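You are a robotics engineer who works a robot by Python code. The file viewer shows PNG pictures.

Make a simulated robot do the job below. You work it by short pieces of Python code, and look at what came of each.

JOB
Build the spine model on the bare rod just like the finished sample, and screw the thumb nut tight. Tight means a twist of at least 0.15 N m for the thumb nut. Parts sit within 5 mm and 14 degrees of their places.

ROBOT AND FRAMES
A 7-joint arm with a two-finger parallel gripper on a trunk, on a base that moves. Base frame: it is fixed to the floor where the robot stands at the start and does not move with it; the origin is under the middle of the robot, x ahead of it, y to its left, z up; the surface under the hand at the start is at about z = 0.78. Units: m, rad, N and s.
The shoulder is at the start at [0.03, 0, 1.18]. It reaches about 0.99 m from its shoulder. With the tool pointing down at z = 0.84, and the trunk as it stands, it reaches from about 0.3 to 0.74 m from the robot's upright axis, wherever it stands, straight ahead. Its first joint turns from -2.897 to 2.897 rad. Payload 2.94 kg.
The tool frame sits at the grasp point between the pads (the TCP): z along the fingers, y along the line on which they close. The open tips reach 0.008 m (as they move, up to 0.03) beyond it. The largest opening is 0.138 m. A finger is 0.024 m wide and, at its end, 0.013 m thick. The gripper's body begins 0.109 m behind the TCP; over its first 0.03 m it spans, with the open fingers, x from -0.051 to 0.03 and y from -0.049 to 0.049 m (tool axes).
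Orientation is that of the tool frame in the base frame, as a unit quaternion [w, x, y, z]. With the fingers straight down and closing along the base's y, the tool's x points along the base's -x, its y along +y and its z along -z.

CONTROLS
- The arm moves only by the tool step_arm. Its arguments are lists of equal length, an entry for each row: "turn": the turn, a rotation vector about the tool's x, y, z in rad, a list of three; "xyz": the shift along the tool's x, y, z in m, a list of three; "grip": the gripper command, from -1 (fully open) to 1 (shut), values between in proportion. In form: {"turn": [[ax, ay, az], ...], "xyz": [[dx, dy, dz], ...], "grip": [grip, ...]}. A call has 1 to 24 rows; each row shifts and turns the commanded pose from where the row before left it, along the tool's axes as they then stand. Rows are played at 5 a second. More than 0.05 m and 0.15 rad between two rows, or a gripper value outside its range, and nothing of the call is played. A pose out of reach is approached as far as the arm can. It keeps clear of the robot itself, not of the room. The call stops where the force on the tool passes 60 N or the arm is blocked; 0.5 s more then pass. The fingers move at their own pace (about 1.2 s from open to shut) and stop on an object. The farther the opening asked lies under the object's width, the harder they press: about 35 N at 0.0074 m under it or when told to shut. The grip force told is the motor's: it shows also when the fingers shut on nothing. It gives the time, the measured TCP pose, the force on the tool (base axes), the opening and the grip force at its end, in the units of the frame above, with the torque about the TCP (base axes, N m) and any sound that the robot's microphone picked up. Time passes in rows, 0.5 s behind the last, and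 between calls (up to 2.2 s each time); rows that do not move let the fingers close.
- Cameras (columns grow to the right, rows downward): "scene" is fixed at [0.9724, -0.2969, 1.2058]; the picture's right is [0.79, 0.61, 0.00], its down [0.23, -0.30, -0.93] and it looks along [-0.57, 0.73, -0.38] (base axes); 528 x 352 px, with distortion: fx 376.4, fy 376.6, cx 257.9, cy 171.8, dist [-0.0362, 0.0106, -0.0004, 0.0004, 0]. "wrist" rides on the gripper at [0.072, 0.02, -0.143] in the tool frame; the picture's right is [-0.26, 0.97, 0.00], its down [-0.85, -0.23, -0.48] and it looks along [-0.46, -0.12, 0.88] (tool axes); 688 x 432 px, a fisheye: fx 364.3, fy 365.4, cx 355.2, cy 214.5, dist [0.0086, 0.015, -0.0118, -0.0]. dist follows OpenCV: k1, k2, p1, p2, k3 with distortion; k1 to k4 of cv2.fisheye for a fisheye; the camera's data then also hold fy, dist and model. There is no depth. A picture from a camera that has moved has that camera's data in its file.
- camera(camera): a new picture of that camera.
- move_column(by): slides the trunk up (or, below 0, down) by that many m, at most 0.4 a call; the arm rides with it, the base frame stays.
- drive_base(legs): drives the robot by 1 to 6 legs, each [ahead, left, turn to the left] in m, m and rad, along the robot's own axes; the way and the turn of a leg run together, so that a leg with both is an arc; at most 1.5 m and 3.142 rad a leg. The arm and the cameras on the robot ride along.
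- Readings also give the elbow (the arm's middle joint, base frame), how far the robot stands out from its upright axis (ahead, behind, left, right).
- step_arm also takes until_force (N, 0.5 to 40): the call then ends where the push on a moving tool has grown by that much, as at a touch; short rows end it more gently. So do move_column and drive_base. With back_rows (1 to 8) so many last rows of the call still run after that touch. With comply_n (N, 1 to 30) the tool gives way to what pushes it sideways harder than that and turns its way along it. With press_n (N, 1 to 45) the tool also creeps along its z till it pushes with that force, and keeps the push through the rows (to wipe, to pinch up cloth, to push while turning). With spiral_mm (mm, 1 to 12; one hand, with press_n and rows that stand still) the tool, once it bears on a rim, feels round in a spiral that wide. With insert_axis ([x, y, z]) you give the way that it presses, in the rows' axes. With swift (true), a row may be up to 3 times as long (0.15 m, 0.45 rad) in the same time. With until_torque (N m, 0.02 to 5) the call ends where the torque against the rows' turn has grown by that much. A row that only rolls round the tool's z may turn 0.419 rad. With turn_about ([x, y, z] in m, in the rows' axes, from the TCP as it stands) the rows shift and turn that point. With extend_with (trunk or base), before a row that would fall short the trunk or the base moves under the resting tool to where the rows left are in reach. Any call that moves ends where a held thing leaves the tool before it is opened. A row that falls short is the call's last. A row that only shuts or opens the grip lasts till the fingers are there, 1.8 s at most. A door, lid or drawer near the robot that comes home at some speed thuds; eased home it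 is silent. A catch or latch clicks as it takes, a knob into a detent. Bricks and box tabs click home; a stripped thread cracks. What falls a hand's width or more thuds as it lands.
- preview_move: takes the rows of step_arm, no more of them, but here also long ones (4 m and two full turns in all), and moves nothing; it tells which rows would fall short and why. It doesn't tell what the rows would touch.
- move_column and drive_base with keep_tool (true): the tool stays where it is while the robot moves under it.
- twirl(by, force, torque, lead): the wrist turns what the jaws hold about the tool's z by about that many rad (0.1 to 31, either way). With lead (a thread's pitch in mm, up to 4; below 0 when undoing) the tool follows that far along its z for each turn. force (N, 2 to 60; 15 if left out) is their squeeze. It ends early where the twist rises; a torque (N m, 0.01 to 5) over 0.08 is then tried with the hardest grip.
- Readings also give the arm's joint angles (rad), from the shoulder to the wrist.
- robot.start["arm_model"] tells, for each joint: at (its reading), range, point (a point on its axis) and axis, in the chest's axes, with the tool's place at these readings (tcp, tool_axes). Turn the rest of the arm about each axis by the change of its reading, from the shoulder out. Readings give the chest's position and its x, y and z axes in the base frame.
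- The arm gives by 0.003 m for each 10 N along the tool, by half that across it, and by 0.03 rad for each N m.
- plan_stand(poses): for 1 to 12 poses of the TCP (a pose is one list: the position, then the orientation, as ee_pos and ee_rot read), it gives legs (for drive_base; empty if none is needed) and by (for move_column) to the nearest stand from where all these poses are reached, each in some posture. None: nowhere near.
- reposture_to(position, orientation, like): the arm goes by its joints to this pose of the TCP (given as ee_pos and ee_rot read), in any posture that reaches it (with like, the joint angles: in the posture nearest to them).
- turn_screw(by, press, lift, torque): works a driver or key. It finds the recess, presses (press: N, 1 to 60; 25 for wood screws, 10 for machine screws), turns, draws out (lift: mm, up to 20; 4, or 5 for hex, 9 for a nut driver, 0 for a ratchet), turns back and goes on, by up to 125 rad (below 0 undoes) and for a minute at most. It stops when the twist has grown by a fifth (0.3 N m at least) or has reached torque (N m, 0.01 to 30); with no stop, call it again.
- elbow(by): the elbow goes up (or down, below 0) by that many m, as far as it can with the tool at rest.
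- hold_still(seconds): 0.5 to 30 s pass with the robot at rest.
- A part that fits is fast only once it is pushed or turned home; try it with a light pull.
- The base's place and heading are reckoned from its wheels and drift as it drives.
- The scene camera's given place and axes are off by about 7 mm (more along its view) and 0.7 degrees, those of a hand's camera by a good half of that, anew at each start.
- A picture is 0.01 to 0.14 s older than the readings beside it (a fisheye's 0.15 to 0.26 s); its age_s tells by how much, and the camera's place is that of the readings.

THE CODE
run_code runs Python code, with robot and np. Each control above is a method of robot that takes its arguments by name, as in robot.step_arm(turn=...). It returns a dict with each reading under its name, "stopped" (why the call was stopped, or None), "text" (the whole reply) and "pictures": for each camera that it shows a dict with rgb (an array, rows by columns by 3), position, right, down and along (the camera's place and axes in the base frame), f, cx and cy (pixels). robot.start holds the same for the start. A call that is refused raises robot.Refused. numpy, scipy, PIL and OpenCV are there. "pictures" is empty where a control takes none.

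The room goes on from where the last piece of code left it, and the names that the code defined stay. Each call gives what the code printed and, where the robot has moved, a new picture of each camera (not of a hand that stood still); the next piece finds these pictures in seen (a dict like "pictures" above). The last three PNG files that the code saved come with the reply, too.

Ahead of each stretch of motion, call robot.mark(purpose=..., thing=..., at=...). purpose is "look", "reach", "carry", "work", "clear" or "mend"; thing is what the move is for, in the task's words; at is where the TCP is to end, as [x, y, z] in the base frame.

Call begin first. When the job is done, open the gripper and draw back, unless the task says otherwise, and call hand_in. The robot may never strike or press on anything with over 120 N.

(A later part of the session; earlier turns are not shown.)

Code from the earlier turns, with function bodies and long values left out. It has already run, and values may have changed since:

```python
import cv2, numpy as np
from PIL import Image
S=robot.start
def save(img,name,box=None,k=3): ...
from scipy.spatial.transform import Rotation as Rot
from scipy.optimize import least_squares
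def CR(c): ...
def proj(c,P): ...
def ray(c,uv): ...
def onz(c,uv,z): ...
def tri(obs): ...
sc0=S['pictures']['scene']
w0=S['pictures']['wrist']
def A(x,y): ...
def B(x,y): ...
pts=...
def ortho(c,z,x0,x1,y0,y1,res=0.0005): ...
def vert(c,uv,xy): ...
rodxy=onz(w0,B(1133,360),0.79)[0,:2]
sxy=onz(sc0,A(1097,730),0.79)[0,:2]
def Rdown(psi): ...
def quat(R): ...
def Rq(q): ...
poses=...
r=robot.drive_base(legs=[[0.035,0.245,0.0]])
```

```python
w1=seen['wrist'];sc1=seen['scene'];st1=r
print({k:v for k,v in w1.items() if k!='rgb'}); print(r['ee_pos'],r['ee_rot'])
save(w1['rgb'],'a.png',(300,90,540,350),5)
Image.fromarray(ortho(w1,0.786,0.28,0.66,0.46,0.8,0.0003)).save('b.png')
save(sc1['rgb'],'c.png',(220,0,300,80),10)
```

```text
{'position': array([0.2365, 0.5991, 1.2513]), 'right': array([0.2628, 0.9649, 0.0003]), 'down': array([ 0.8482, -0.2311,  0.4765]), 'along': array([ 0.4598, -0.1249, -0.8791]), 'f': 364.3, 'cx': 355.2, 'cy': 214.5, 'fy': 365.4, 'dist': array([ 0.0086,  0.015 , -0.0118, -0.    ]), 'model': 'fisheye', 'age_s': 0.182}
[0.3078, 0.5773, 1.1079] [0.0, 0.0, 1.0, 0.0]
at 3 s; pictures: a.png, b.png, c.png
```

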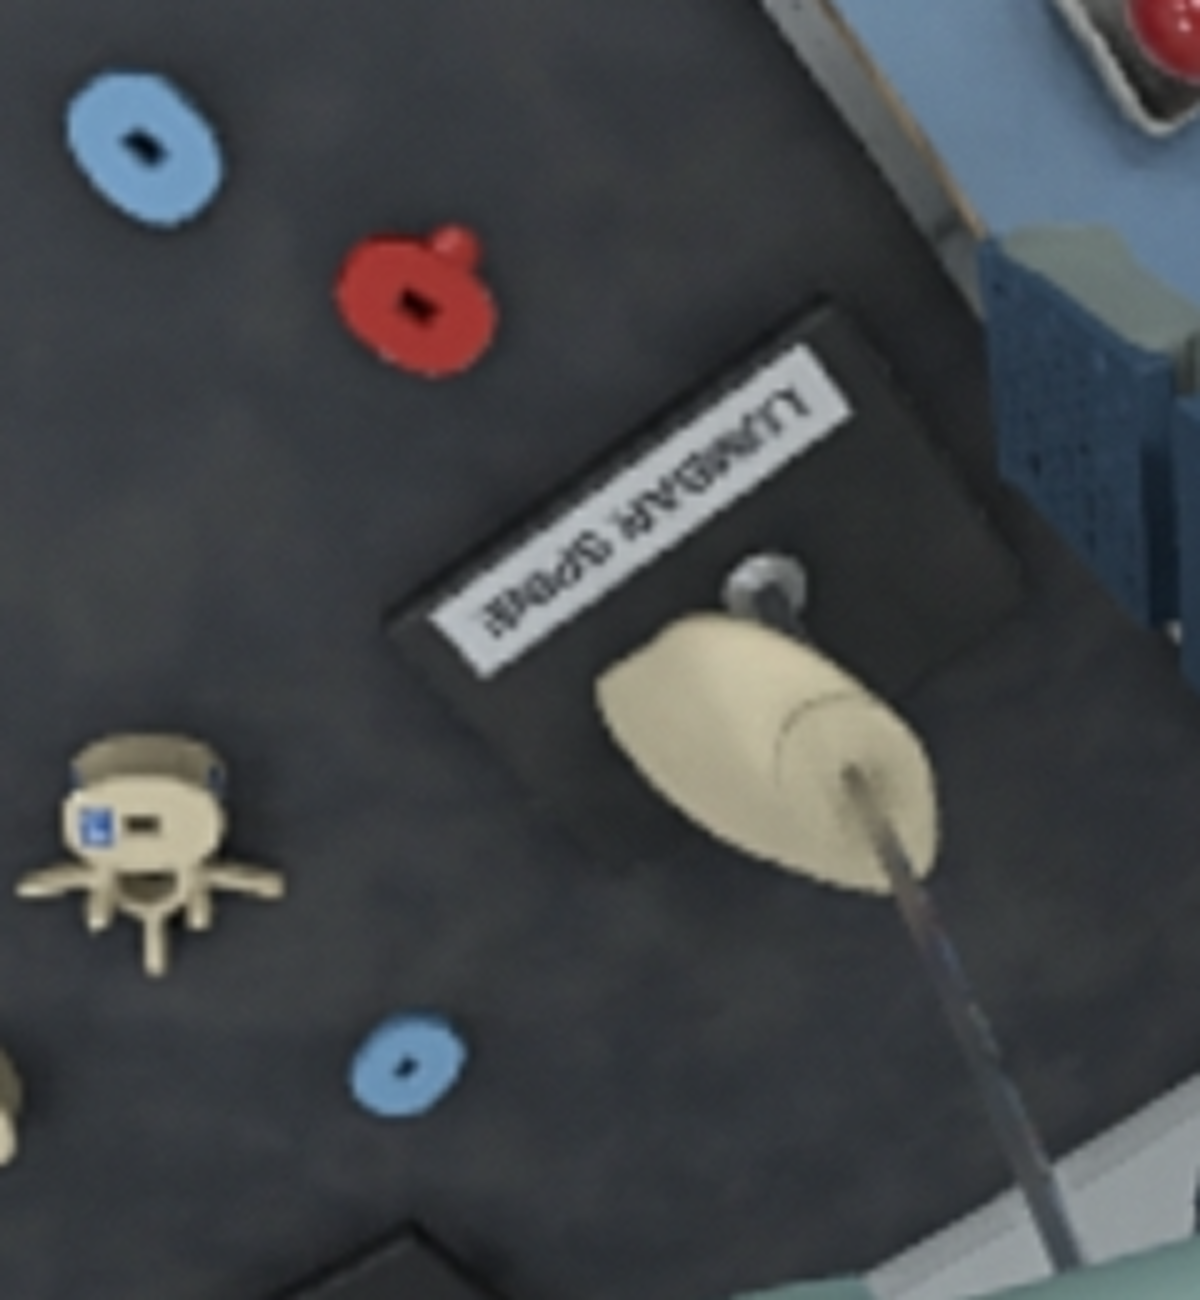

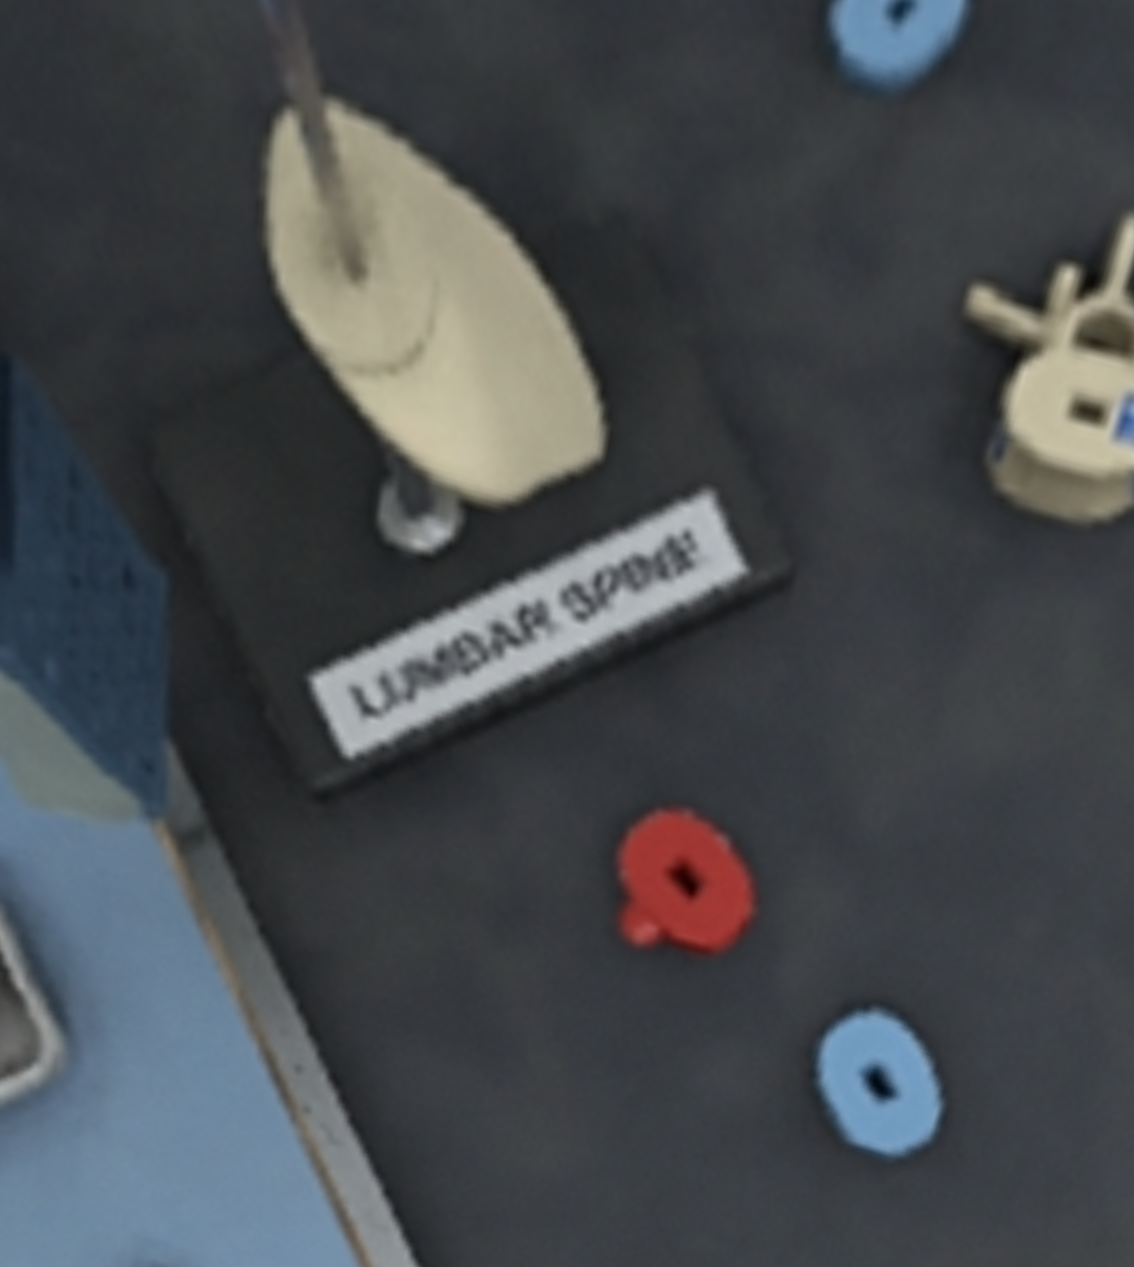

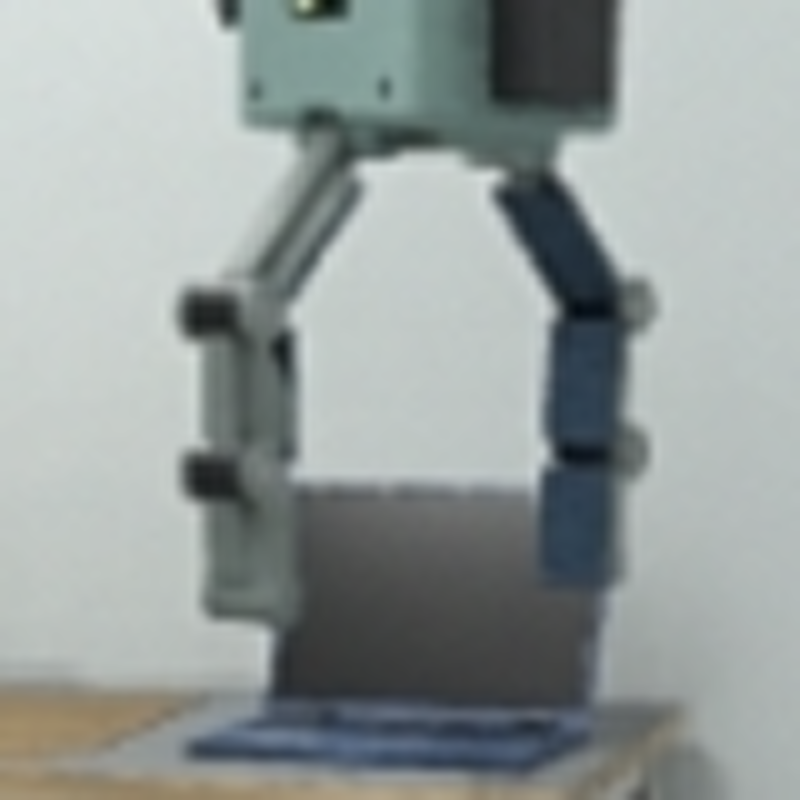

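```python
from scipy.spatial.transform import Slerp
from scipy.interpolate import PchipInterpolator
VIEWS=[dict(c=w0,st=S,name='w0'),dict(c=w1,st=st1,name='w1')]
G=dict(st=st1,open=0.138,yaw=180.0,cmdp=np.array(st1['ee_pos']),cmdR=Rdown(180))
def gcmd(o): return float(np.clip(1-o/0.069,-1,1))
def yawof(R): return np.degrees(np.arctan2(R[1,0],R[0,0]))
def brief(r):
    R=Rq(r['ee_rot'])
    print('t',r['time_s'],'p',np.array(r['ee_pos']),'yaw %.2f'%yawof(R),'zax',R[:,2],'F',r['contact_force'],'M',r['moment'],'open',r['opening'],'gf',r['grip_force'],'stop',r['stopped'],'\n   q',r['joint angles'],'elbow',r['elbow'],'chest',r['chest position'])
    ex=[l for l in r['text'].split('\n') if not l.startswith(('time_s','ee_','contact_force','moment','opening','grip_force','joint angles','elbow','trunk travel','robot x','stands out','chest'))]
    if ex: print('   ',ex)
def rows_from(P,Y,O):
    p=G['cmdp'].copy();R=G['cmdR'].copy();T=[];X=[]
    for q,y in zip(P,Y):
        R2=Rdown(y); X.append((R.T@(q-p)).tolist());T.append(Rot.from_matrix(R.T@R2).as_rotvec().tolist());p=q;R=R2
    return dict(turn=T,xyz=X,grip=[gcmd(o) for o in O])
def plan(wps,yaw=None,op=None,vmax=0.04,wmax=0.14,n=None,yspan=(0,1),ospan=(0,1),rnd=0.03):
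    W=np.array([G['cmdp']]+[np.array(w,float) for w in wps])
    # round the corners
    pts=[W[0]]
    for i in range(1,len(W)-1):
        a=W[i-1]-W[i];b=W[i+1]-W[i];la=np.linalg.norm(a);lb=np.linalg.norm(b)
        ra=min(rnd,la*0.5);rb=min(rnd,lb*0.5)
        for t in np.linspace(0,1,12): pts.append(W[i]+(1-t)**2*a/la*ra+t*t*b/lb*rb)
    pts.append(W[-1]);pts=np.array(pts)
    s=np.r_[0,np.cumsum(np.linalg.norm(np.diff(pts,axis=0),axis=1)+1e-9)];L=s[-1]
    y0=G['yaw'];y1=y0 if yaw is None else yaw;o0=G['open'];o1=o0 if op is None else op
    def prof(n):
        k=np.arange(1,n+1);v=np.minimum(1,np.minimum(k,n+1-k)/3.0);return np.cumsum(v)/v.sum()
    N=n or 2
    while True:
        f=prof(N);P=np.c_[[np.interp(f*L,s,pts[:,j]) for j in range(3)]].T
        Y=y0+(y1-y0)*np.clip((f-yspan[0])/(yspan[1]-yspan[0]),0,1)
        dp=np.linalg.norm(np.diff(np.r_[[W[0]],P],axis=0),axis=1).max();dy=np.abs(np.diff(np.r_[y0,Y])).max()
        if dp<=vmax and np.radians(dy)<=wmax: break
        N+=1
    O=o0+(o1-o0)*np.clip((f-ospan[0])/(ospan[1]-ospan[0]),0,1)
    return P,Y,O
def sync(r):
    G['cmdp']=np.array(r['ee_pos']);R=Rq(r['ee_rot']);G['cmdR']=R
    G['yaw']=G['yaw']+((yawof(R)-G['yaw']+180)%360-180)
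def play(P,Y,O,**kw):
    nc=int(np.ceil(len(P)/24)); idx=np.array_split(np.arange(len(P)),nc)
    for ii in idx:
        r=robot.step_arm(**rows_from(P[ii],Y[ii],O[ii]),**kw);G['st']=r;G['open']=O[ii][-1]
        if r['stopped']:
            sync(r);break
        G['cmdp']=P[ii][-1].copy();G['yaw']=Y[ii][-1];G['cmdR']=Rdown(G['yaw'])
    brief(r);print('    meas-cmd mm',(np.array(r['ee_pos'])-G['cmdp'])*1000)
    return r
def go(wps,yaw=None,op=None,kw={},**k):
    return play(*plan(wps,yaw,op,**k),**kw)
def snap(name):
    r=robot.camera(camera='wrist');c=r['pictures']['wrist']
    VIEWS.append(dict(c=c,st=G['st'],name=name,cmdp=G['cmdp'].copy(),cmdR=G['cmdR'].copy()));return c
dA=onz(w1,(300+(144+.5)/5-.5,90+(148+.5)/5-.5),0.786)[0];print(dA)
robot.mark(purpose='reach',thing='first blue disc',at=[float(dA[0]),float(dA[1]),0.81])
r=go([[dA[0],dA[1],0.96]],yaw=114,op=0.072)
c=snap('dA_hi')
```

```text
[0.3352 0.5363 0.786 ]
t 5.8 p [0.3368 0.5368 0.9599] yaw 113.83 zax [-0.0011 -0.0017 -1.    ] F [-0.5, 0.3, -0.6] M [0.02, 0.0, 0.0] open 0.0724 gf 0.1 stop None 
   q [-0.532, 0.415, 0.33, 2.133, -0.225, 0.627, 2.173] elbow [0.2069, 0.3437, 1.4928] chest [0.035, 0.2461, 1.18]
    ["joints allow a turn about the tool's z of: [1.92, -5.934]"]
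    meas-cmd mm [ 1.6384  0.5321 -0.1   ]
at 6 s; pictures: scene, wrist
```

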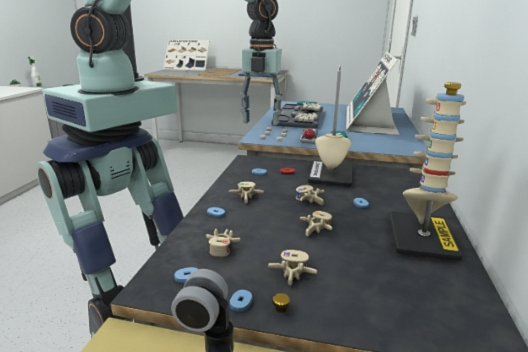

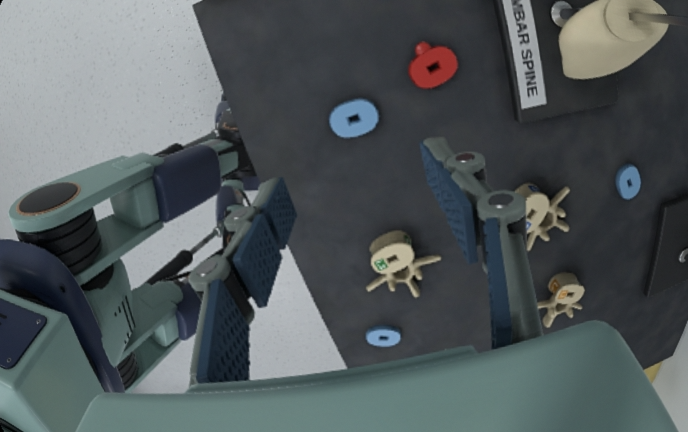

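```python
c=VIEWS[-1]['c']
def toolcam(c,st):
    R=Rq(st['ee_rot']);p=np.array(st['ee_pos']);return R.T@(c['position']-p),CR(c)@R
for v in VIEWS: print(*toolcam(v['c'],v['st']))
def orth2(c,ctr,half=0.035,res=0.0001,psi=90):
    # picture: up = direction psi, right = psi-90
    up=np.array([np.cos(np.radians(psi)),np.sin(np.radians(psi)),0]);rt=np.array([up[1],-up[0],0])
    n=int(round(half/res));g=np.arange(-n,n+1)*res
    a,b=np.meshgrid(g,-g);P=np.array(ctr)+a.reshape(-1,1)*rt+b.reshape(-1,1)*up
    uv=proj(c,P).astype(np.float32)
    return cv2.remap(c['rgb'],uv[:,0].reshape(a.shape),uv[:,1].reshape(a.shape),cv2.INTER_CUBIC)
def grid(im,res=0.0001,step=0.005):
    im=im.copy();n=im.shape[0]//2;k=int(round(step/res))
    for i in range(-(n//k),n//k+1):
        for j in range(-(n//k),n//k+1):
            cv2.circle(im,(n+i*k,n+j*k),2 if (i==0 or j==0) else 1,(255,255,0),-1)
    return im
red=onz(c,(433,67),0.786)[0]
Image.fromarray(np.hstack([grid(orth2(c,dA,psi=114)),grid(orth2(c,red,psi=130))])).save('a.png')
save(c['rgb'],'b.png',(200,90,520,300),4)
save(seen['scene']['rgb'],'c.png',(220,30,310,190),6)
```

```text
[ 0.0728  0.021  -0.1421] [[-0.2622  0.965   0.0013]
 [-0.8485 -0.23   -0.4768]
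 [-0.4598 -0.1261  0.8791]]
[ 0.0713  0.0218 -0.1434] [[-0.2628  0.9649 -0.0003]
 [-0.8482 -0.2311 -0.4765]
 [-0.4598 -0.1249  0.8791]]
[ 0.0741  0.0194 -0.142 ] [[-0.2629  0.9649  0.0001]
 [-0.8494 -0.2315 -0.4744]
 [-0.4576 -0.1248  0.8803]]
at 6 s; pictures: a.png, b.png, c.png
```

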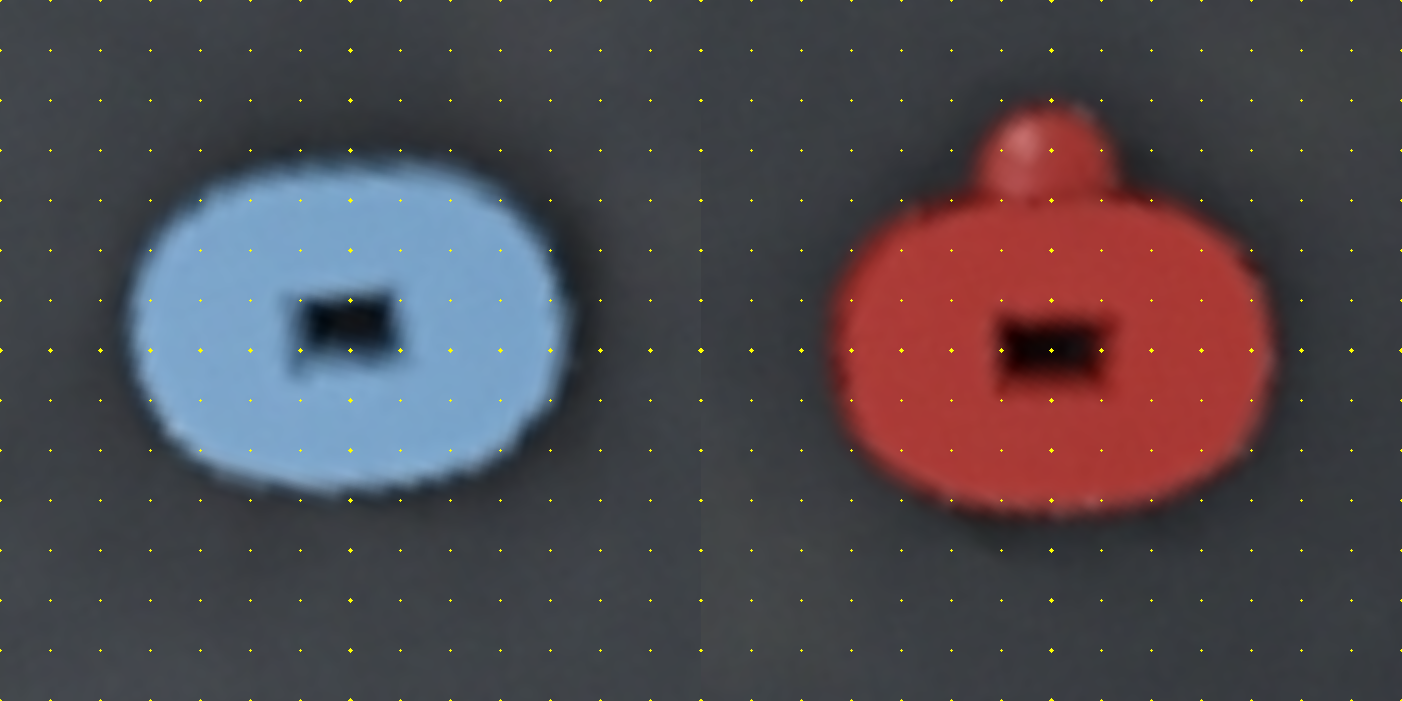

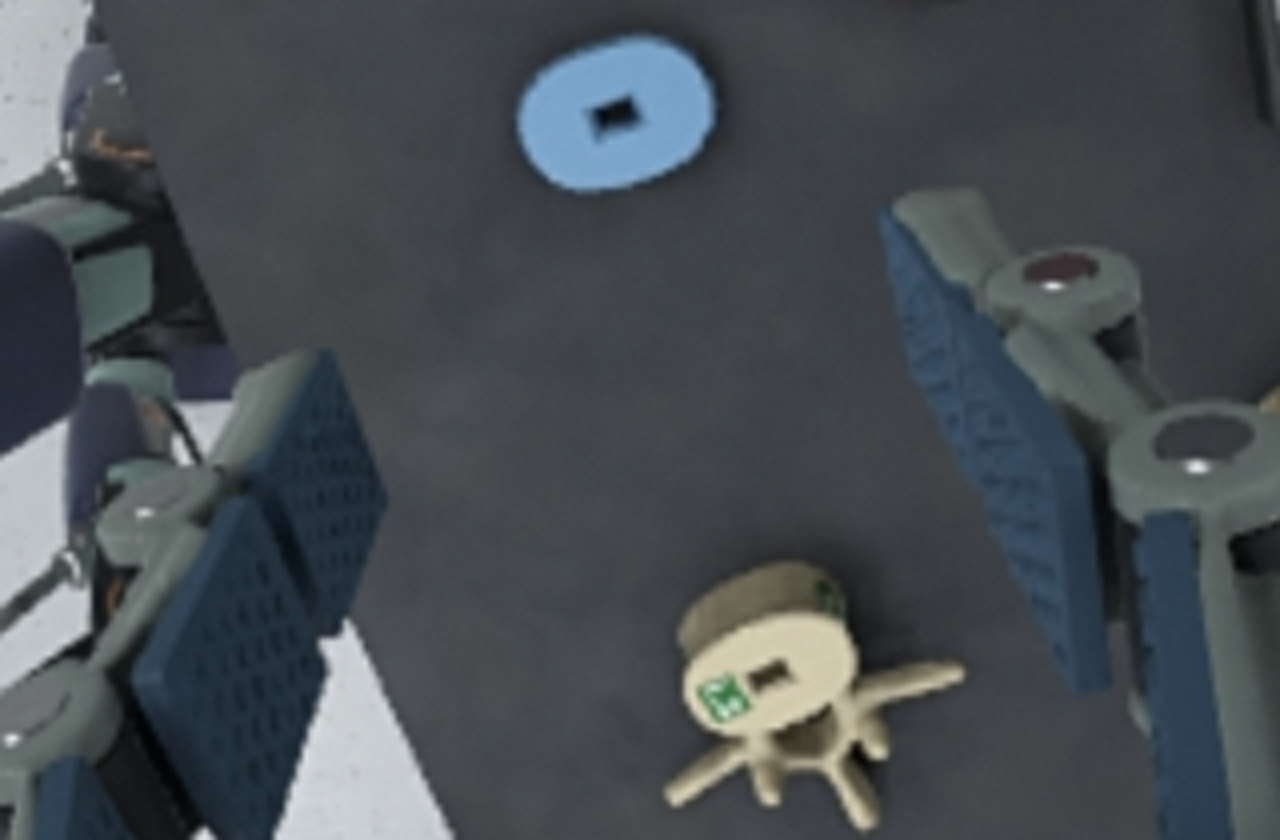

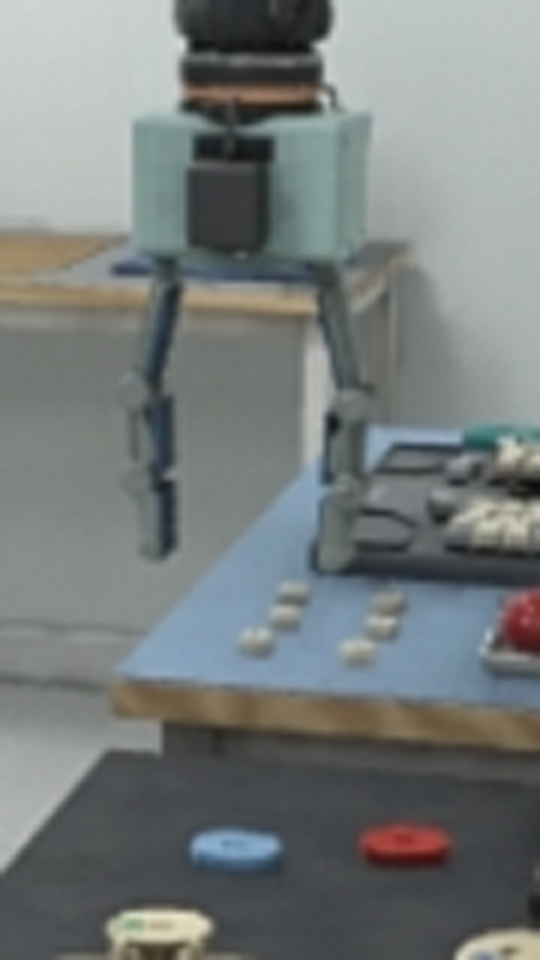

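```python
CT0=np.array([0.072,0.02,-0.143])
CRT0=Rot.from_matrix(np.array([toolcam(v['c'],v['st'])[1] for v in VIEWS])).mean().as_matrix()
print(CRT0)
def holepx(c,uv,rad):
    im=c['rgb'].astype(float).sum(2);u,v=uv
    for it in range(4):
        x0=int(round(u));y0=int(round(v));R=int(np.ceil(rad))+1
        if x0-R<0 or y0-R<0 or x0+R>=im.shape[1] or y0+R>=im.shape[0]: return None
        X,Y=np.meshgrid(np.arange(x0-R,x0+R+1),np.arange(y0-R,y0+R+1));p=im[y0-R:y0+R+1,x0-R:x0+R+1]
        m=np.hypot(X-u,Y-v)<=rad
        bg=np.percentile(p[m],80);lo=p[m].min()
        w=np.clip((bg-p)/(bg-lo)*1.6-0.3,0,1)*m
        u=(w*X).sum()/w.sum();v=(w*Y).sum()/w.sum()
    return np.array([u,v])
PT={k:tri([(sc0,a),(w0,b)])[0] for k,(a,b) in pts.items()}
man={'w0':{k:b for k,(a,b) in pts.items() if k!='nut'},
'w1':{'dA':(328.5,119),'red':(383,151),'L4':(327.8,254.5),'dB':(380.7,303),'L3':(251.5,187.5),'dC':(183,215),'L2':(294,310)},
'dA_hi':{'dA':(353.3,118.5),'red':(433,67),'L3':(391.6,259),'dB':(628.5,182),'dC':(383,337.5)}}
OBS={}
tiles=[]
for v in VIEWS:
    for k,uv in man[v['name']].items():
        d=np.linalg.norm(PT[k]-v['c']['position']); q=holepx(v['c'],uv,0.0068*364/d)
        OBS[(v['name'],k)]=q
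        t=cv2.getRectSubPix(v['c']['rgb'],(25,25),(float(q[0]),float(q[1])));t=cv2.resize(t,None,fx=7,fy=7,interpolation=cv2.INTER_CUBIC);cv2.circle(t,(87,87),2,(255,0,255),-1);tiles.append(t)
while len(tiles)%8: tiles.append(tiles[0]*0)
Image.fromarray(np.vstack([np.hstack(tiles[i:i+8]) for i in range(0,len(tiles),8)])).save('a.png')
```

```text
[[-0.2626  0.9649  0.0004]
 [-0.8487 -0.2308 -0.4759]
 [-0.4591 -0.1253  0.8795]]
at 6 s; pictures: a.png
```

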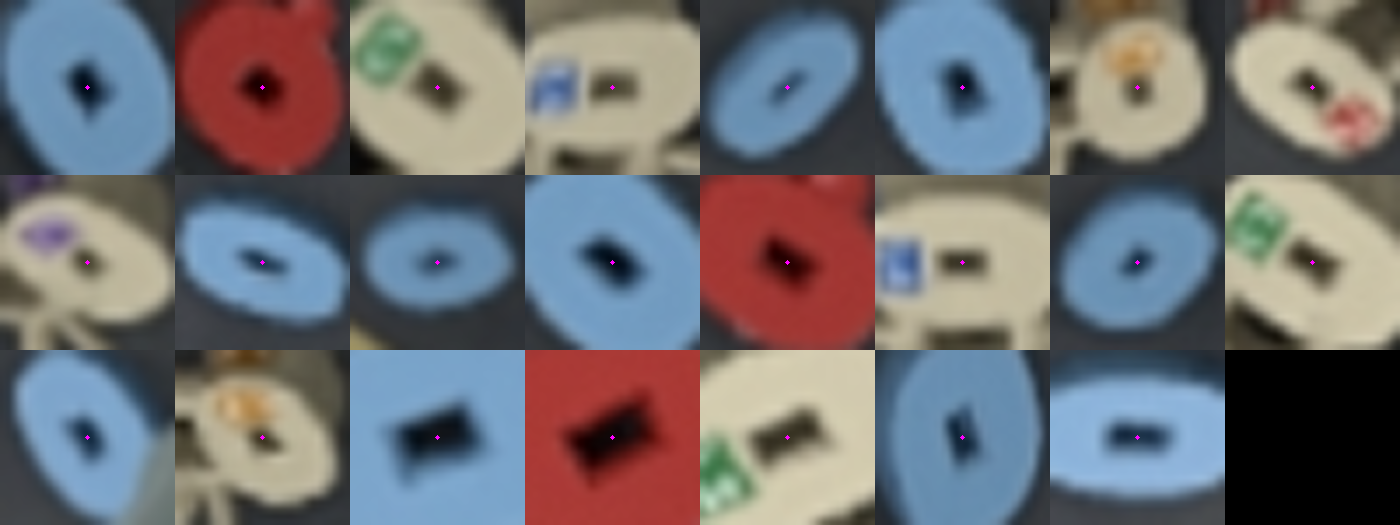

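```python
HE=dict(p=CT0.copy(),R=CRT0.copy())
def meas_pose(v):
    st=v['st'];c=v['c'];R1=Rq(st['ee_rot']);R2=CR(c).T@CRT0
    R=Rot.from_matrix([R1,R2]).mean().as_matrix()
    p=0.5*(np.array(st['ee_pos'])+c['position']-R@CT0)
    return p,R
def mkcam(c,p,R,he=None):
    he=he or HE;d=dict(c);M=he['R']@R.T
    d.update(position=p+R@he['p'],right=M[0],down=M[1],along=M[2]);return d
def toolview(c,he=None): return mkcam(c,np.zeros(3),np.eye(3),he)
TOOLOBS=[] # (uv, x, y, zkey)
def BA(verbose=True,extra=None):
    names=sorted({k for (_,k) in OBS});vs=[v for v in VIEWS if any(n==v['name'] for (n,_) in OBS)]
    zk=sorted({t[3] for t in TOOLOBS})
    for v in vs: v['mp']=meas_pose(v)
    x0=np.r_[np.zeros(6),np.zeros(6*len(vs)),np.concatenate([PT[k] for k in names]),np.full(len(zk),0.025)]
    def unpack(x):
        he=dict(p=CT0+x[:3],R=Rot.from_rotvec(x[3:6]).as_matrix()@CRT0)
        ps=[(v['mp'][0]+x[6+6*i:9+6*i],Rot.from_rotvec(x[9+6*i:12+6*i]).as_matrix()@v['mp'][1]) for i,v in enumerate(vs)]
        o=6+6*len(vs);P={k:x[o+3*i:o+3*i+3] for i,k in enumerate(names)}
        return he,ps,P,dict(zip(zk,x[o+3*len(names):]))
    def res(x,show=False):
        he,ps,P,Z=unpack(x);r=[x[:3]/0.003,x[3:6]/0.005]
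        for i,v in enumerate(vs):
            s=(0.004,0.004,0.001,0.002,0.002,0.006) if v['name']=='w0' else (0.0007,0.0007,0.0007,0.0012,0.0012,0.0012)
            r.append(x[6+6*i:12+6*i]/np.array(s))
            cam=mkcam(v['c'],*ps[i],he);ks=[k for (n,k) in OBS if n==v['name']]
            e=proj(cam,[P[k] for k in ks])-np.array([OBS[(v['name'],k)] for k in ks]);r.append(e.ravel()/0.35)
            if show: print(v['name'],'dpose',(x[6+6*i:12+6*i]*1000).round(1),'rms %.2f'%np.sqrt((e**2).mean()),{k:ee.round(1).tolist() for k,ee in zip(ks,e) if np.abs(ee).max()>0.7})
        tv=toolview(w0,he)
        for uv,xx,yy,k in TOOLOBS:
            e=(proj(tv,[xx,yy,Z[k]])[0]-uv);r.append(e/1.0)
            if show: print('tool',k,e.round(1))
        ds=[P[k][2] for k in names if k[0]=='d' and len(k)==2 or k=='red']
        r.append((np.array(ds)-np.mean(ds))/0.0004)
        return np.concatenate(r)
    s=least_squares(res,x0,loss='soft_l1',f_scale=2.0,x_scale=0.001);he,ps,P,Z=unpack(s.x)
    HE.update(he);PT.update(P)
    for v,p in zip(vs,ps): v['pose']=p;v['cam']=mkcam(v['c'],*p)
    if verbose:
        res(s.x,True);cov=np.linalg.inv(s.jac.T@s.jac)
        print('HE',(s.x[:6]*1000).round(2),'sd',(np.sqrt(np.diag(cov))[:6]*1000).round(2),Z)
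        for k in names: print(k,P[k])
    return Z
def Z4(x,y): return np.array(((x+.5)/4-.5+200,(y+.5)/4-.5+90))
TOOLOBS[:]=[(Z4(328,349),0.012,-0.0362,'o72'),(Z4(882,211),0.012,0.0362,'o72'),(Z4(388,500),-0.012,-0.0362,'o72')]
BA()
sv=TOOLOBS[:];TOOLOBS[:]=[];BA()
tv=toolview(w0)
for uv,xx,yy,k in sv:
    r_=ray(tv,uv)[0];print(tv['position']+r_*(yy-tv['position'][1])/r_[1], tv['position']+r_*(xx-tv['position'][0])/r_[0])
```

```text
w0 dpose [-0.9  0.7  0.1 -0.3  0.3 -0.6] rms 0.09 {}
w1 dpose [-0.3  0.2 -0.2  0.3  0.2  0.1] rms 0.10 {}
dA_hi dpose [ 0.3 -0.3  0.1 -0.   0.1 -0.1] rms 0.11 {}
tool o72 [ 0.3 -0.3]
tool o72 [-0.9 -0.7]
tool o72 [0.2 1.4]
code10:43: RuntimeWarning: invalid value encountered in sqrt
  print('HE',(s.x[:6]*1000).round(2),'sd',(np.sqrt(np.diag(cov))[:6]*1000).round(2),Z)
HE [-1.65 -0.92 -0.   -3.5  -1.02  3.19] sd [0.81 0.65 3.   2.39 2.96 4.09] {'o72': np.float64(0.030203750265831185)}
L1 [0.5554 0.1442 0.7615]
L2 [0.6297 0.3794 0.7998]
L3 [0.3941 0.4049 0.8005]
L4 [0.5257 0.4775 0.801 ]
L5 [0.6873 0.2054 0.7816]
dA [0.3347 0.5352 0.7835]
dB [0.6571 0.5301 0.7838]
dC [0.4131 0.2705 0.7837]
dD [0.5364 0.069  0.7837]
dE [0.6532 0.0783 0.7837]
red [0.3956 0.5933 0.7838]
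w0 dpose [-1.2 -0.1  0.2 -0.3  0.3 -0.6] rms 0.09 {}
w1 dpose [ 0.1  0.1 -0.1  0.2 -0.1  0.1] rms 0.10 {}
dA_hi dpose [-0.  -0.1 -0.   0.1  0.2 -0.1] rms 0.11 {}
HE [-1.58  0.47  0.   -3.03  0.6   1.22] sd [1.44 1.38 3.   2.52 3.19 4.47] {}
L1 [0.5465 0.1486 0.7734]
L2 [0.6307 0.3788 0.7989]
L3 [0.3946 0.4048 0.7996]
L4 [0.5267 0.4774 0.8001]
L5 [0.6886 0.204  0.7802]
dA [0.3353 0.5357 0.7825]
dB [0.6586 0.5298 0.7828]
dC [0.4132 0.27   0.7828]
dD [0.5365 0.0676 0.7827]
dE [0.6537 0.0766 0.7827]
red [0.3965 0.5937 0.7828]
[ 0.0111 -0.0362  0.0331] [ 0.012  -0.0353  0.0303]
[0.0167 0.0362 0.0148] [0.012  0.0376 0.0287]
[-0.0129 -0.0362  0.0341] [-0.012  -0.0356  0.0322]
at 6 s; pictures: none, as the robot has not moved
```

```python
from scipy import ndimage as ndi
def cur_cam(v):
    if 'cam' in v: return v['cam']
    return mkcam(v['c'],*meas_pose(v))
def edge_pts(cam,ctr,psi,a,b,col,ex=2.5,N=120,win=0.004):
    img=cam['rgb'].astype(float)
    if col=='blue': f=img[...,2]*0.6+img[...,1]*0.4
    elif col=='red': f=img[...,0]-0.5*(img[...,1]+img[...,2])
    else: f=img[...,0]*0.6+img[...,1]*0.4
    up=np.array([np.cos(np.radians(psi)),np.sin(np.radians(psi)),0]);rt=np.array([up[1],-up[0],0]);out=[]
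    for t in np.linspace(0,2*np.pi,N,endpoint=False):
        ct,stt=np.cos(t),np.sin(t);r0=(abs(ct/a)**ex+abs(stt/b)**ex)**(-1/ex)
        rr=r0+np.linspace(-win,win,81);uv=proj(cam,ctr+rr[:,None]*(ct*rt+stt*up))
        g=ndi.map_coordinates(f,[uv[:,1],uv[:,0]],order=3,prefilter=False,mode='nearest')
        d=-np.gradient(g);i=int(np.argmax(d))
        if 4<i<76:
            w=np.clip(d-0.5*d[i],0,None);lab,_=ndi.label(w>0);w=w*(lab==lab[i]);out.append((t,(w[:,None]*uv).sum(0)/w.sum(),g[max(i-15,0)]-g[min(i+15,80)]))
    return out
def fit_disc(cam,ctr,psi,col='blue',th=0.005,free=True,skip=None,ab=(0.022,0.016,2.5)):
    ctr=np.array(ctr,float)
    for it in range(2):
        E=edge_pts(cam,ctr,psi,ab[0],ab[1],col,ab[2],win=0.004 if it==0 else 0.003);cm=np.percentile([e[2] for e in E],75)
        E=[e for e in E if e[2]>0.4*cm and not(skip and skip(np.degrees(e[0])))];uv=np.array([e[1] for e in E])
        Qs=[onz(cam,uv,ctr[2]-dz)[:,:2] for dz in (0.0,th/2,th)]
        def res(x):
            up=np.array([np.cos(x[2]),np.sin(x[2])]);rt=np.array([up[1],-up[0]]);a,b,ex=(x[3:6] if free else ab);ds=[]
            for Q in Qs:
                d=Q-x[:2];p=d@rt;q=d@up;k=(np.abs(p/a)**ex+np.abs(q/b)**ex)**(1/ex);ds.append(np.hypot(p,q)*(1-1/k))
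            return np.min(ds,axis=0)/0.0002
        x0=np.r_[ctr[:2],np.radians(psi),ab] if free else np.r_[ctr[:2],np.radians(psi)]
        s=least_squares(res,x0,loss='cauchy',x_scale=[.001,.001,.03,.001,.001,.3][:len(x0)]);ctr[:2]=s.x[:2];psi=np.degrees(s.x[2])
    return ctr,psi,s.x[3:],np.median(np.abs(s.fun))*0.2,len(E)
ZD=0.7845
for v in VIEWS:
    for k,ps in dict(dA=114,dB=53,dC=90,dD=143,dE=30,red=130).items():
        if (v['name'],k) in OBS: print(v['name'],k,fit_disc(v['cam'],[PT[k][0],PT[k][1],ZD],ps,'red' if k=='red' else 'blue',skip=(lambda t:60<t<120) if k=='red' else None))
```

```text
w0 dA (array([0.3357, 0.5361, 0.7845]), np.float64(110.79977093268252), array([0.0206, 0.0156, 2.3864]), np.float64(0.08976801950199263), 120)
w0 dB (array([0.659 , 0.53  , 0.7845]), np.float64(42.963255836601945), array([0.0214, 0.0154, 2.5346]), np.float64(0.14167960155715922), 80)
w0 dC (array([0.4131, 0.2697, 0.7845]), np.float64(99.35411596344348), array([0.0211, 0.0154, 2.5123]), np.float64(0.16734203094197106), 119)
w0 dD (array([0.538 , 0.0664, 0.7845]), np.float64(142.01299475485618), array([0.0215, 0.0137, 2.405 ]), np.float64(0.13662981155995513), 97)
w0 dE (array([0.6544, 0.076 , 0.7845]), np.float64(10.088243811398147), array([0.02  , 0.0144, 2.6349]), np.float64(0.14444446150924853), 82)
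w0 red (array([0.3965, 0.5937, 0.7845]), np.float64(128.07852961658224), array([0.0212, 0.0162, 2.2446]), np.float64(0.0698990950431335), 88)
w1 dA (array([0.3352, 0.5354, 0.7845]), np.float64(116.98441238447118), array([0.0215, 0.0158, 2.3679]), np.float64(0.14081579296992613), 120)
w1 dB (array([0.6597, 0.5294, 0.7845]), np.float64(42.09154106908715), array([0.0203, 0.0157, 2.4369]), np.float64(0.14350532693995635), 97)
w1 dC (array([0.4134, 0.2691, 0.7845]), np.float64(94.27425619654635), array([0.021 , 0.0141, 2.2306]), np.float64(0.13279994967758185), 93)
w1 red (array([0.3962, 0.5935, 0.7845]), np.float64(132.12657662500317), array([0.0218, 0.0159, 2.3525]), np.float64(0.06460432923843487), 100)
dA_hi dA (array([0.3354, 0.5357, 0.7845]), np.float64(114.46033164104854), array([0.0215, 0.0156, 2.3842]), np.float64(0.15676070737710837), 120)
dA_hi dB (array([0.6606, 0.5294, 0.7845]), np.float64(34.544121709156165), array([0.0194, 0.0147, 2.4799]), np.float64(0.21838625960475358), 119)
dA_hi dC (array([0.4142, 0.2682, 0.7845]), np.float64(94.53973469095897), array([0.0213, 0.0134, 2.3336]), np.float64(0.15099361233243047), 79)
dA_hi red (array([0.3962, 0.5937, 0.7845]), np.float64(130.93273238760347), array([0.0218, 0.016 , 2.397 ]), np.float64(0.054803507957025814), 100)
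at 6 s; pictures: none, as the robot has not moved
```

```python
v=VIEWS[-1];off=v['pose'][0]-v['cmdp'];print(off)
r=go([[0.3353-off[0],0.5357-off[1],0.828]],yaw=114.5,op=0.060)
c=snap('dA_lo');v=VIEWS[-1];cam=cur_cam(v);p,R=meas_pose(v);print(p,yawof(R))
f=fit_disc(cam,[0.3353,0.5357,ZD],114.5,th=0.002);print(f)
Image.fromarray(grid(orth2(cam,[p[0],p[1],ZD],psi=yawof(R),half=0.045))).save('a.png')
```

```text
[ 0.0009  0.0014 -0.0006]
t 7.4 p [0.3355 0.5346 0.8268] yaw 114.34 zax [ 0.0017 -0.0011 -1.    ] F [0.1, 0.5, 0.4] M [-0.04, 0.0, 0.0] open 0.06 gf 0.0 stop None 
   q [-0.672, 0.733, 0.166, 2.128, -0.377, 0.305, 2.302] elbow [0.266, 0.4185, 1.4229] chest [0.0351, 0.2462, 1.1797]
    ["joints allow a turn about the tool's z of: [2.094, -5.934]"]
    meas-cmd mm [ 1.1282  0.2758 -1.2   ]
[0.3353 0.535  0.8273] 114.35035249084571
(array([0.3378, 0.5362, 0.7845]), np.float64(110.2819250532074), array([0.0204, 0.0146, 2.643 ]), np.float64(0.8505316788588488), 76)
at 7 s; pictures: scene, wrist, a.png
```

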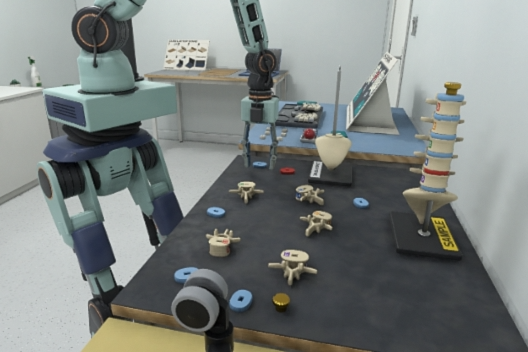

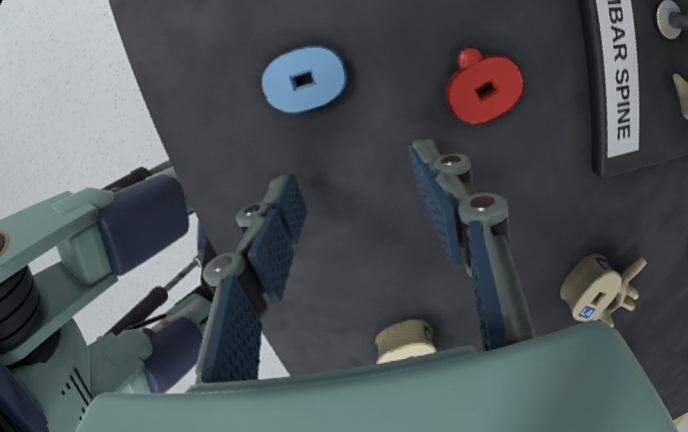

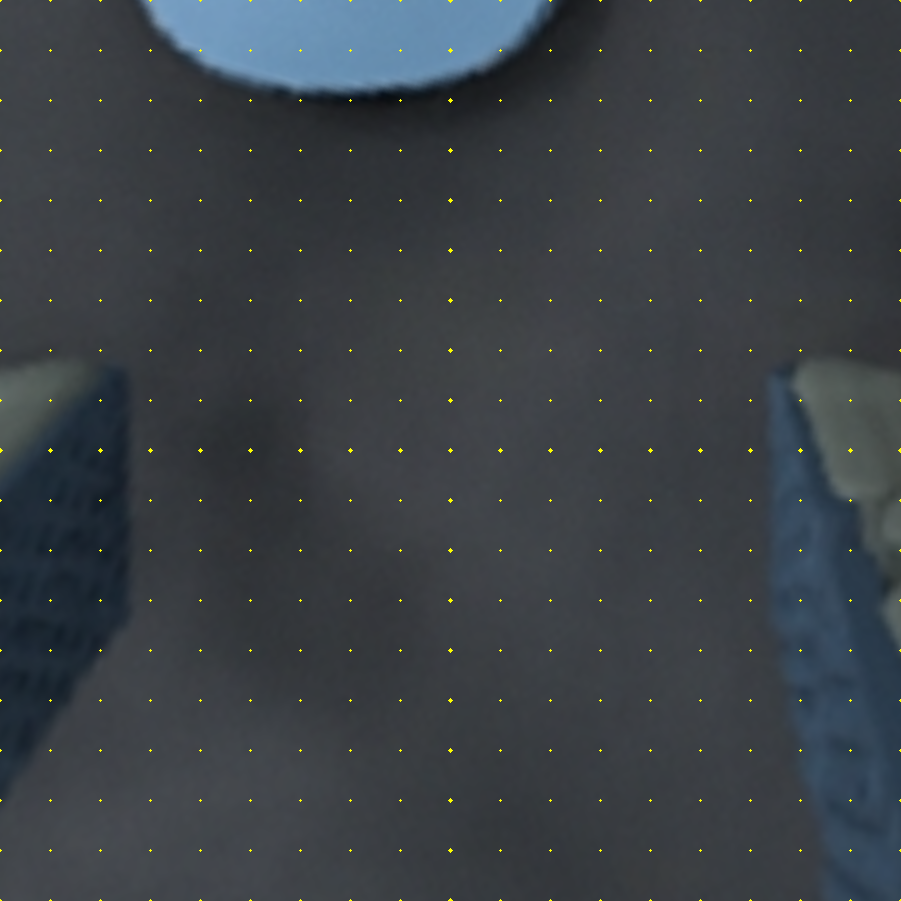

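```python
sc=seen['scene']
d=np.abs(sc['rgb'].astype(int)-sc0['rgb'].astype(int)).max(2)
Image.fromarray(np.vstack([cv2.resize(x[140:320,160:480],None,fx=4,fy=4,interpolation=cv2.INTER_CUBIC) for x in (sc0['rgb'],sc['rgb'])])).save('a.png')
print('red now',fit_disc(cam,[0.3963,0.5936,ZD],131,'red',th=0.004,skip=lambda t:60<t<120))
g=onz(cam,(303,79),ZD)[0];f=fit_disc(cam,g,114.5,th=0.002);print(f)
print('L4',onz(cam,(598,299),0.801),PT['L4'])
c2=robot.camera(camera='wrist')['pictures']['wrist'];print(holepx(c2,(303,79),11),holepx(c,(303,79),11))
Image.fromarray(grid(orth2(cam,f[0],psi=f[1],half=0.03,res=0.00006),res=0.00006,step=0.006)).save('b.png')
```

```text
red now (array([0.3961, 0.5933, 0.7845]), np.float64(130.17023436334017), array([0.0217, 0.0161, 2.372 ]), np.float64(0.05337853724740859), 100)
(array([0.3045, 0.5777, 0.7845]), np.float64(114.44511756970712), array([0.0213, 0.0156, 2.3981]), np.float64(0.10161320591241126), 120)
L4 [[0.5284 0.4763 0.801 ]] [0.5267 0.4774 0.8001]
[301.4827  78.2297] [306.7832  85.5442]
at 8 s; pictures: a.png, b.png
```

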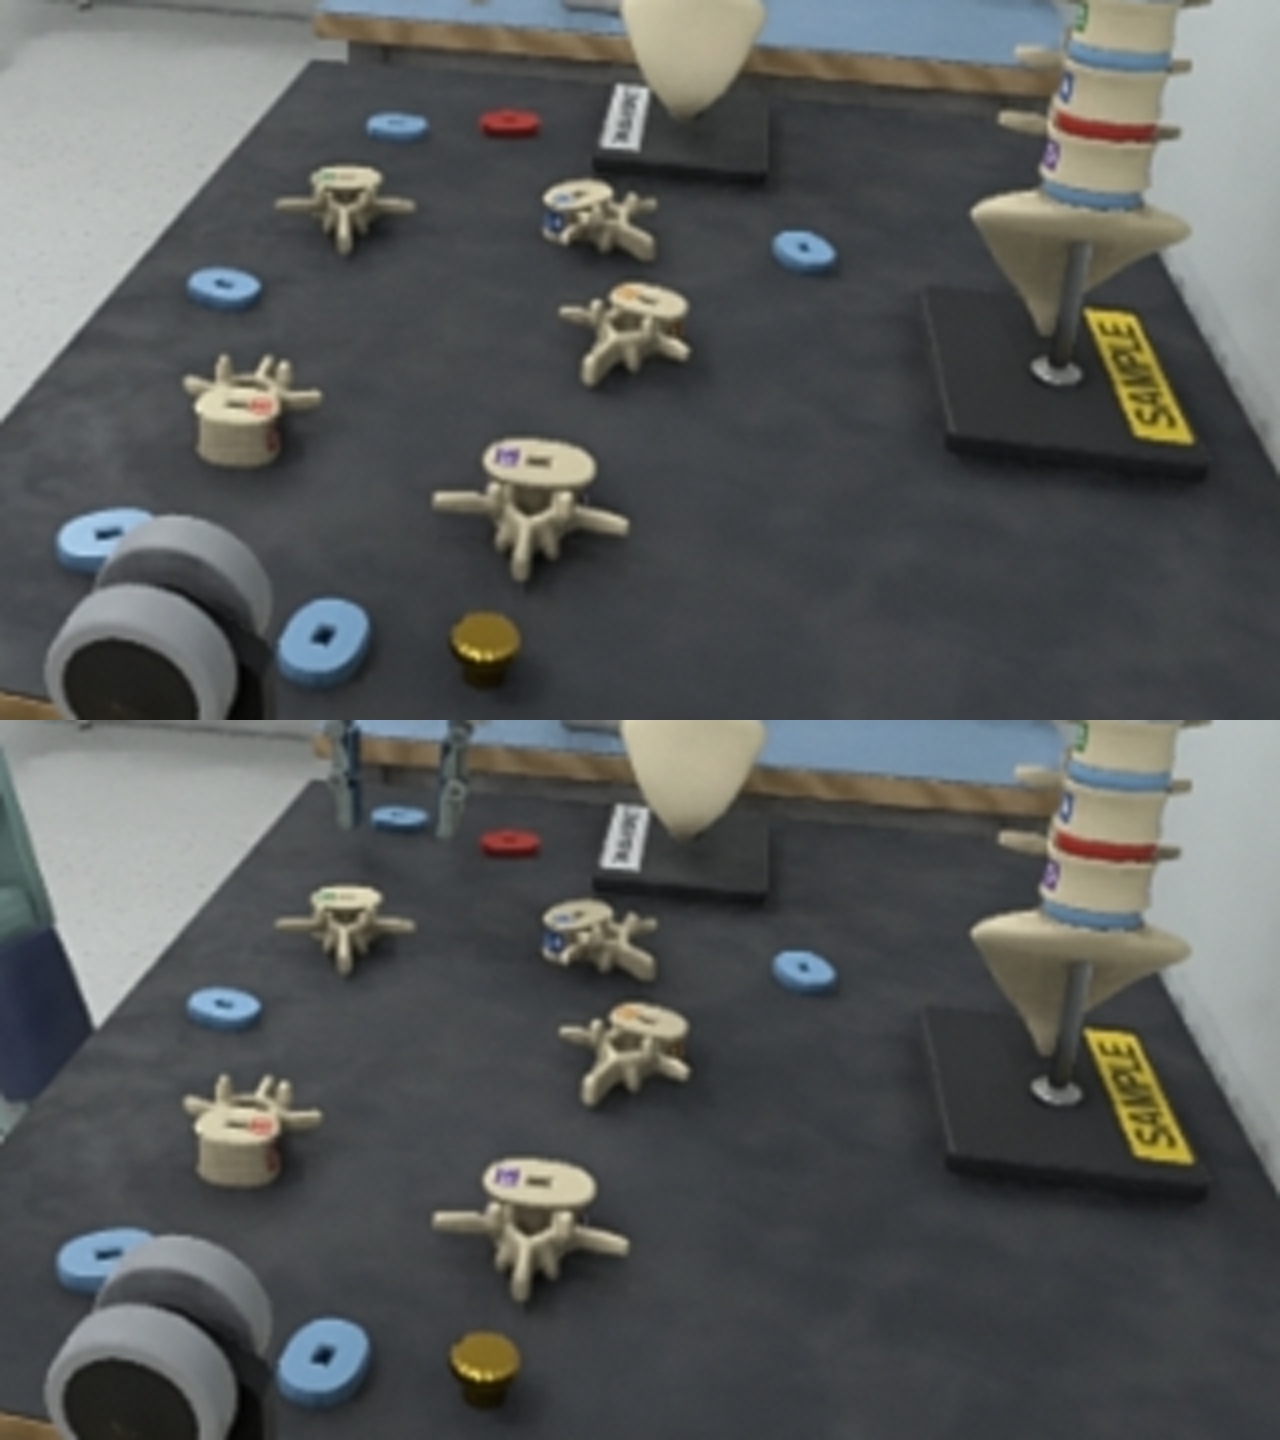

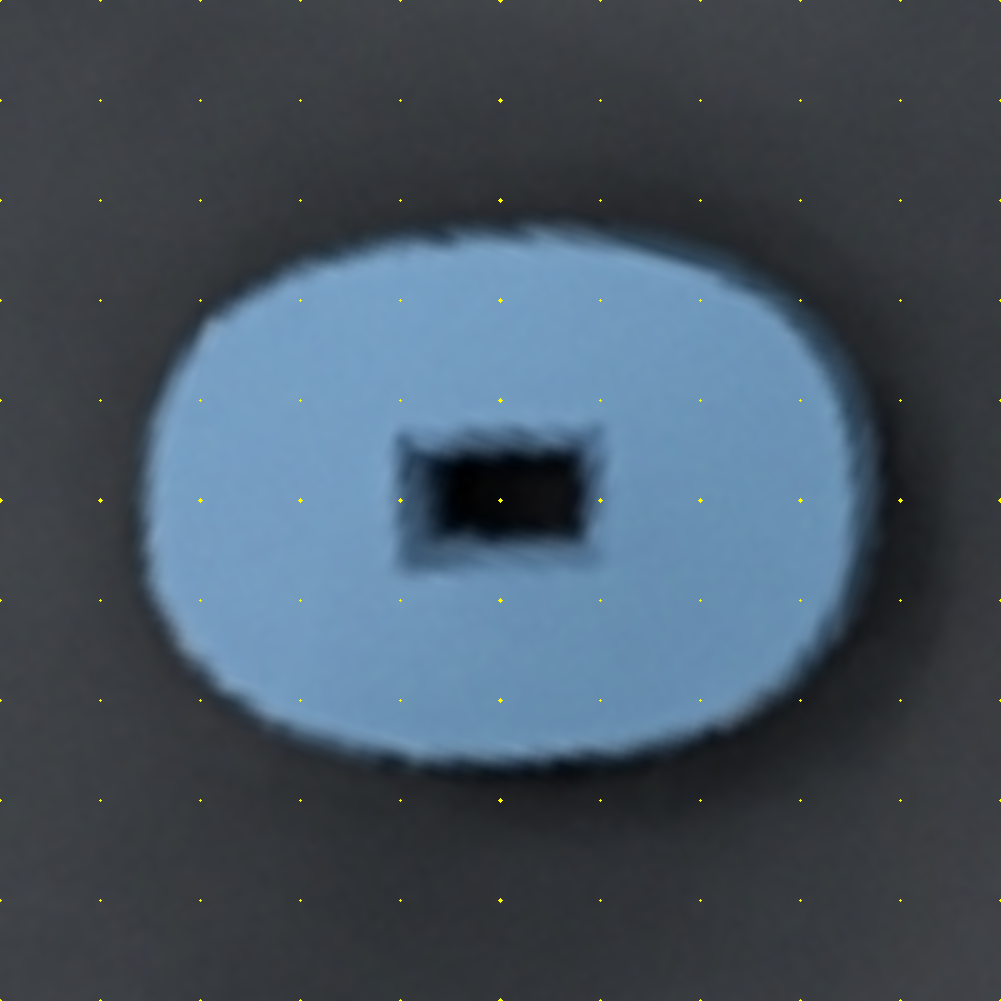

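```python
c=snap('dA_lo2');v=VIEWS[-1];cam=cur_cam(v);print(holepx(c,(303,79),11))
g=onz(cam,holepx(c,(303,79),11),ZD)[0];f=fit_disc(cam,g,114.5,th=0.002);print(f)
OBS[('dA_lo2','red')]=holepx(c,(486,90),12);OBS[('dA_lo2','L4')]=holepx(c,(598,299),7)
print(onz(cam,OBS[('dA_lo2','red')],0.783),onz(cam,OBS[('dA_lo2','L4')],0.8))
save(c['rgb'],'a.png',(240,110,480,270),6)
```

```text
[301.4852  78.2345]
(array([0.3013, 0.5813, 0.7845]), np.float64(114.37215871243212), array([0.0212, 0.0157, 2.4158]), np.float64(0.09923976081840793), 120)
[[0.3967 0.5927 0.783 ]] [[0.5281 0.4762 0.8   ]]
at 8 s; pictures: a.png
```

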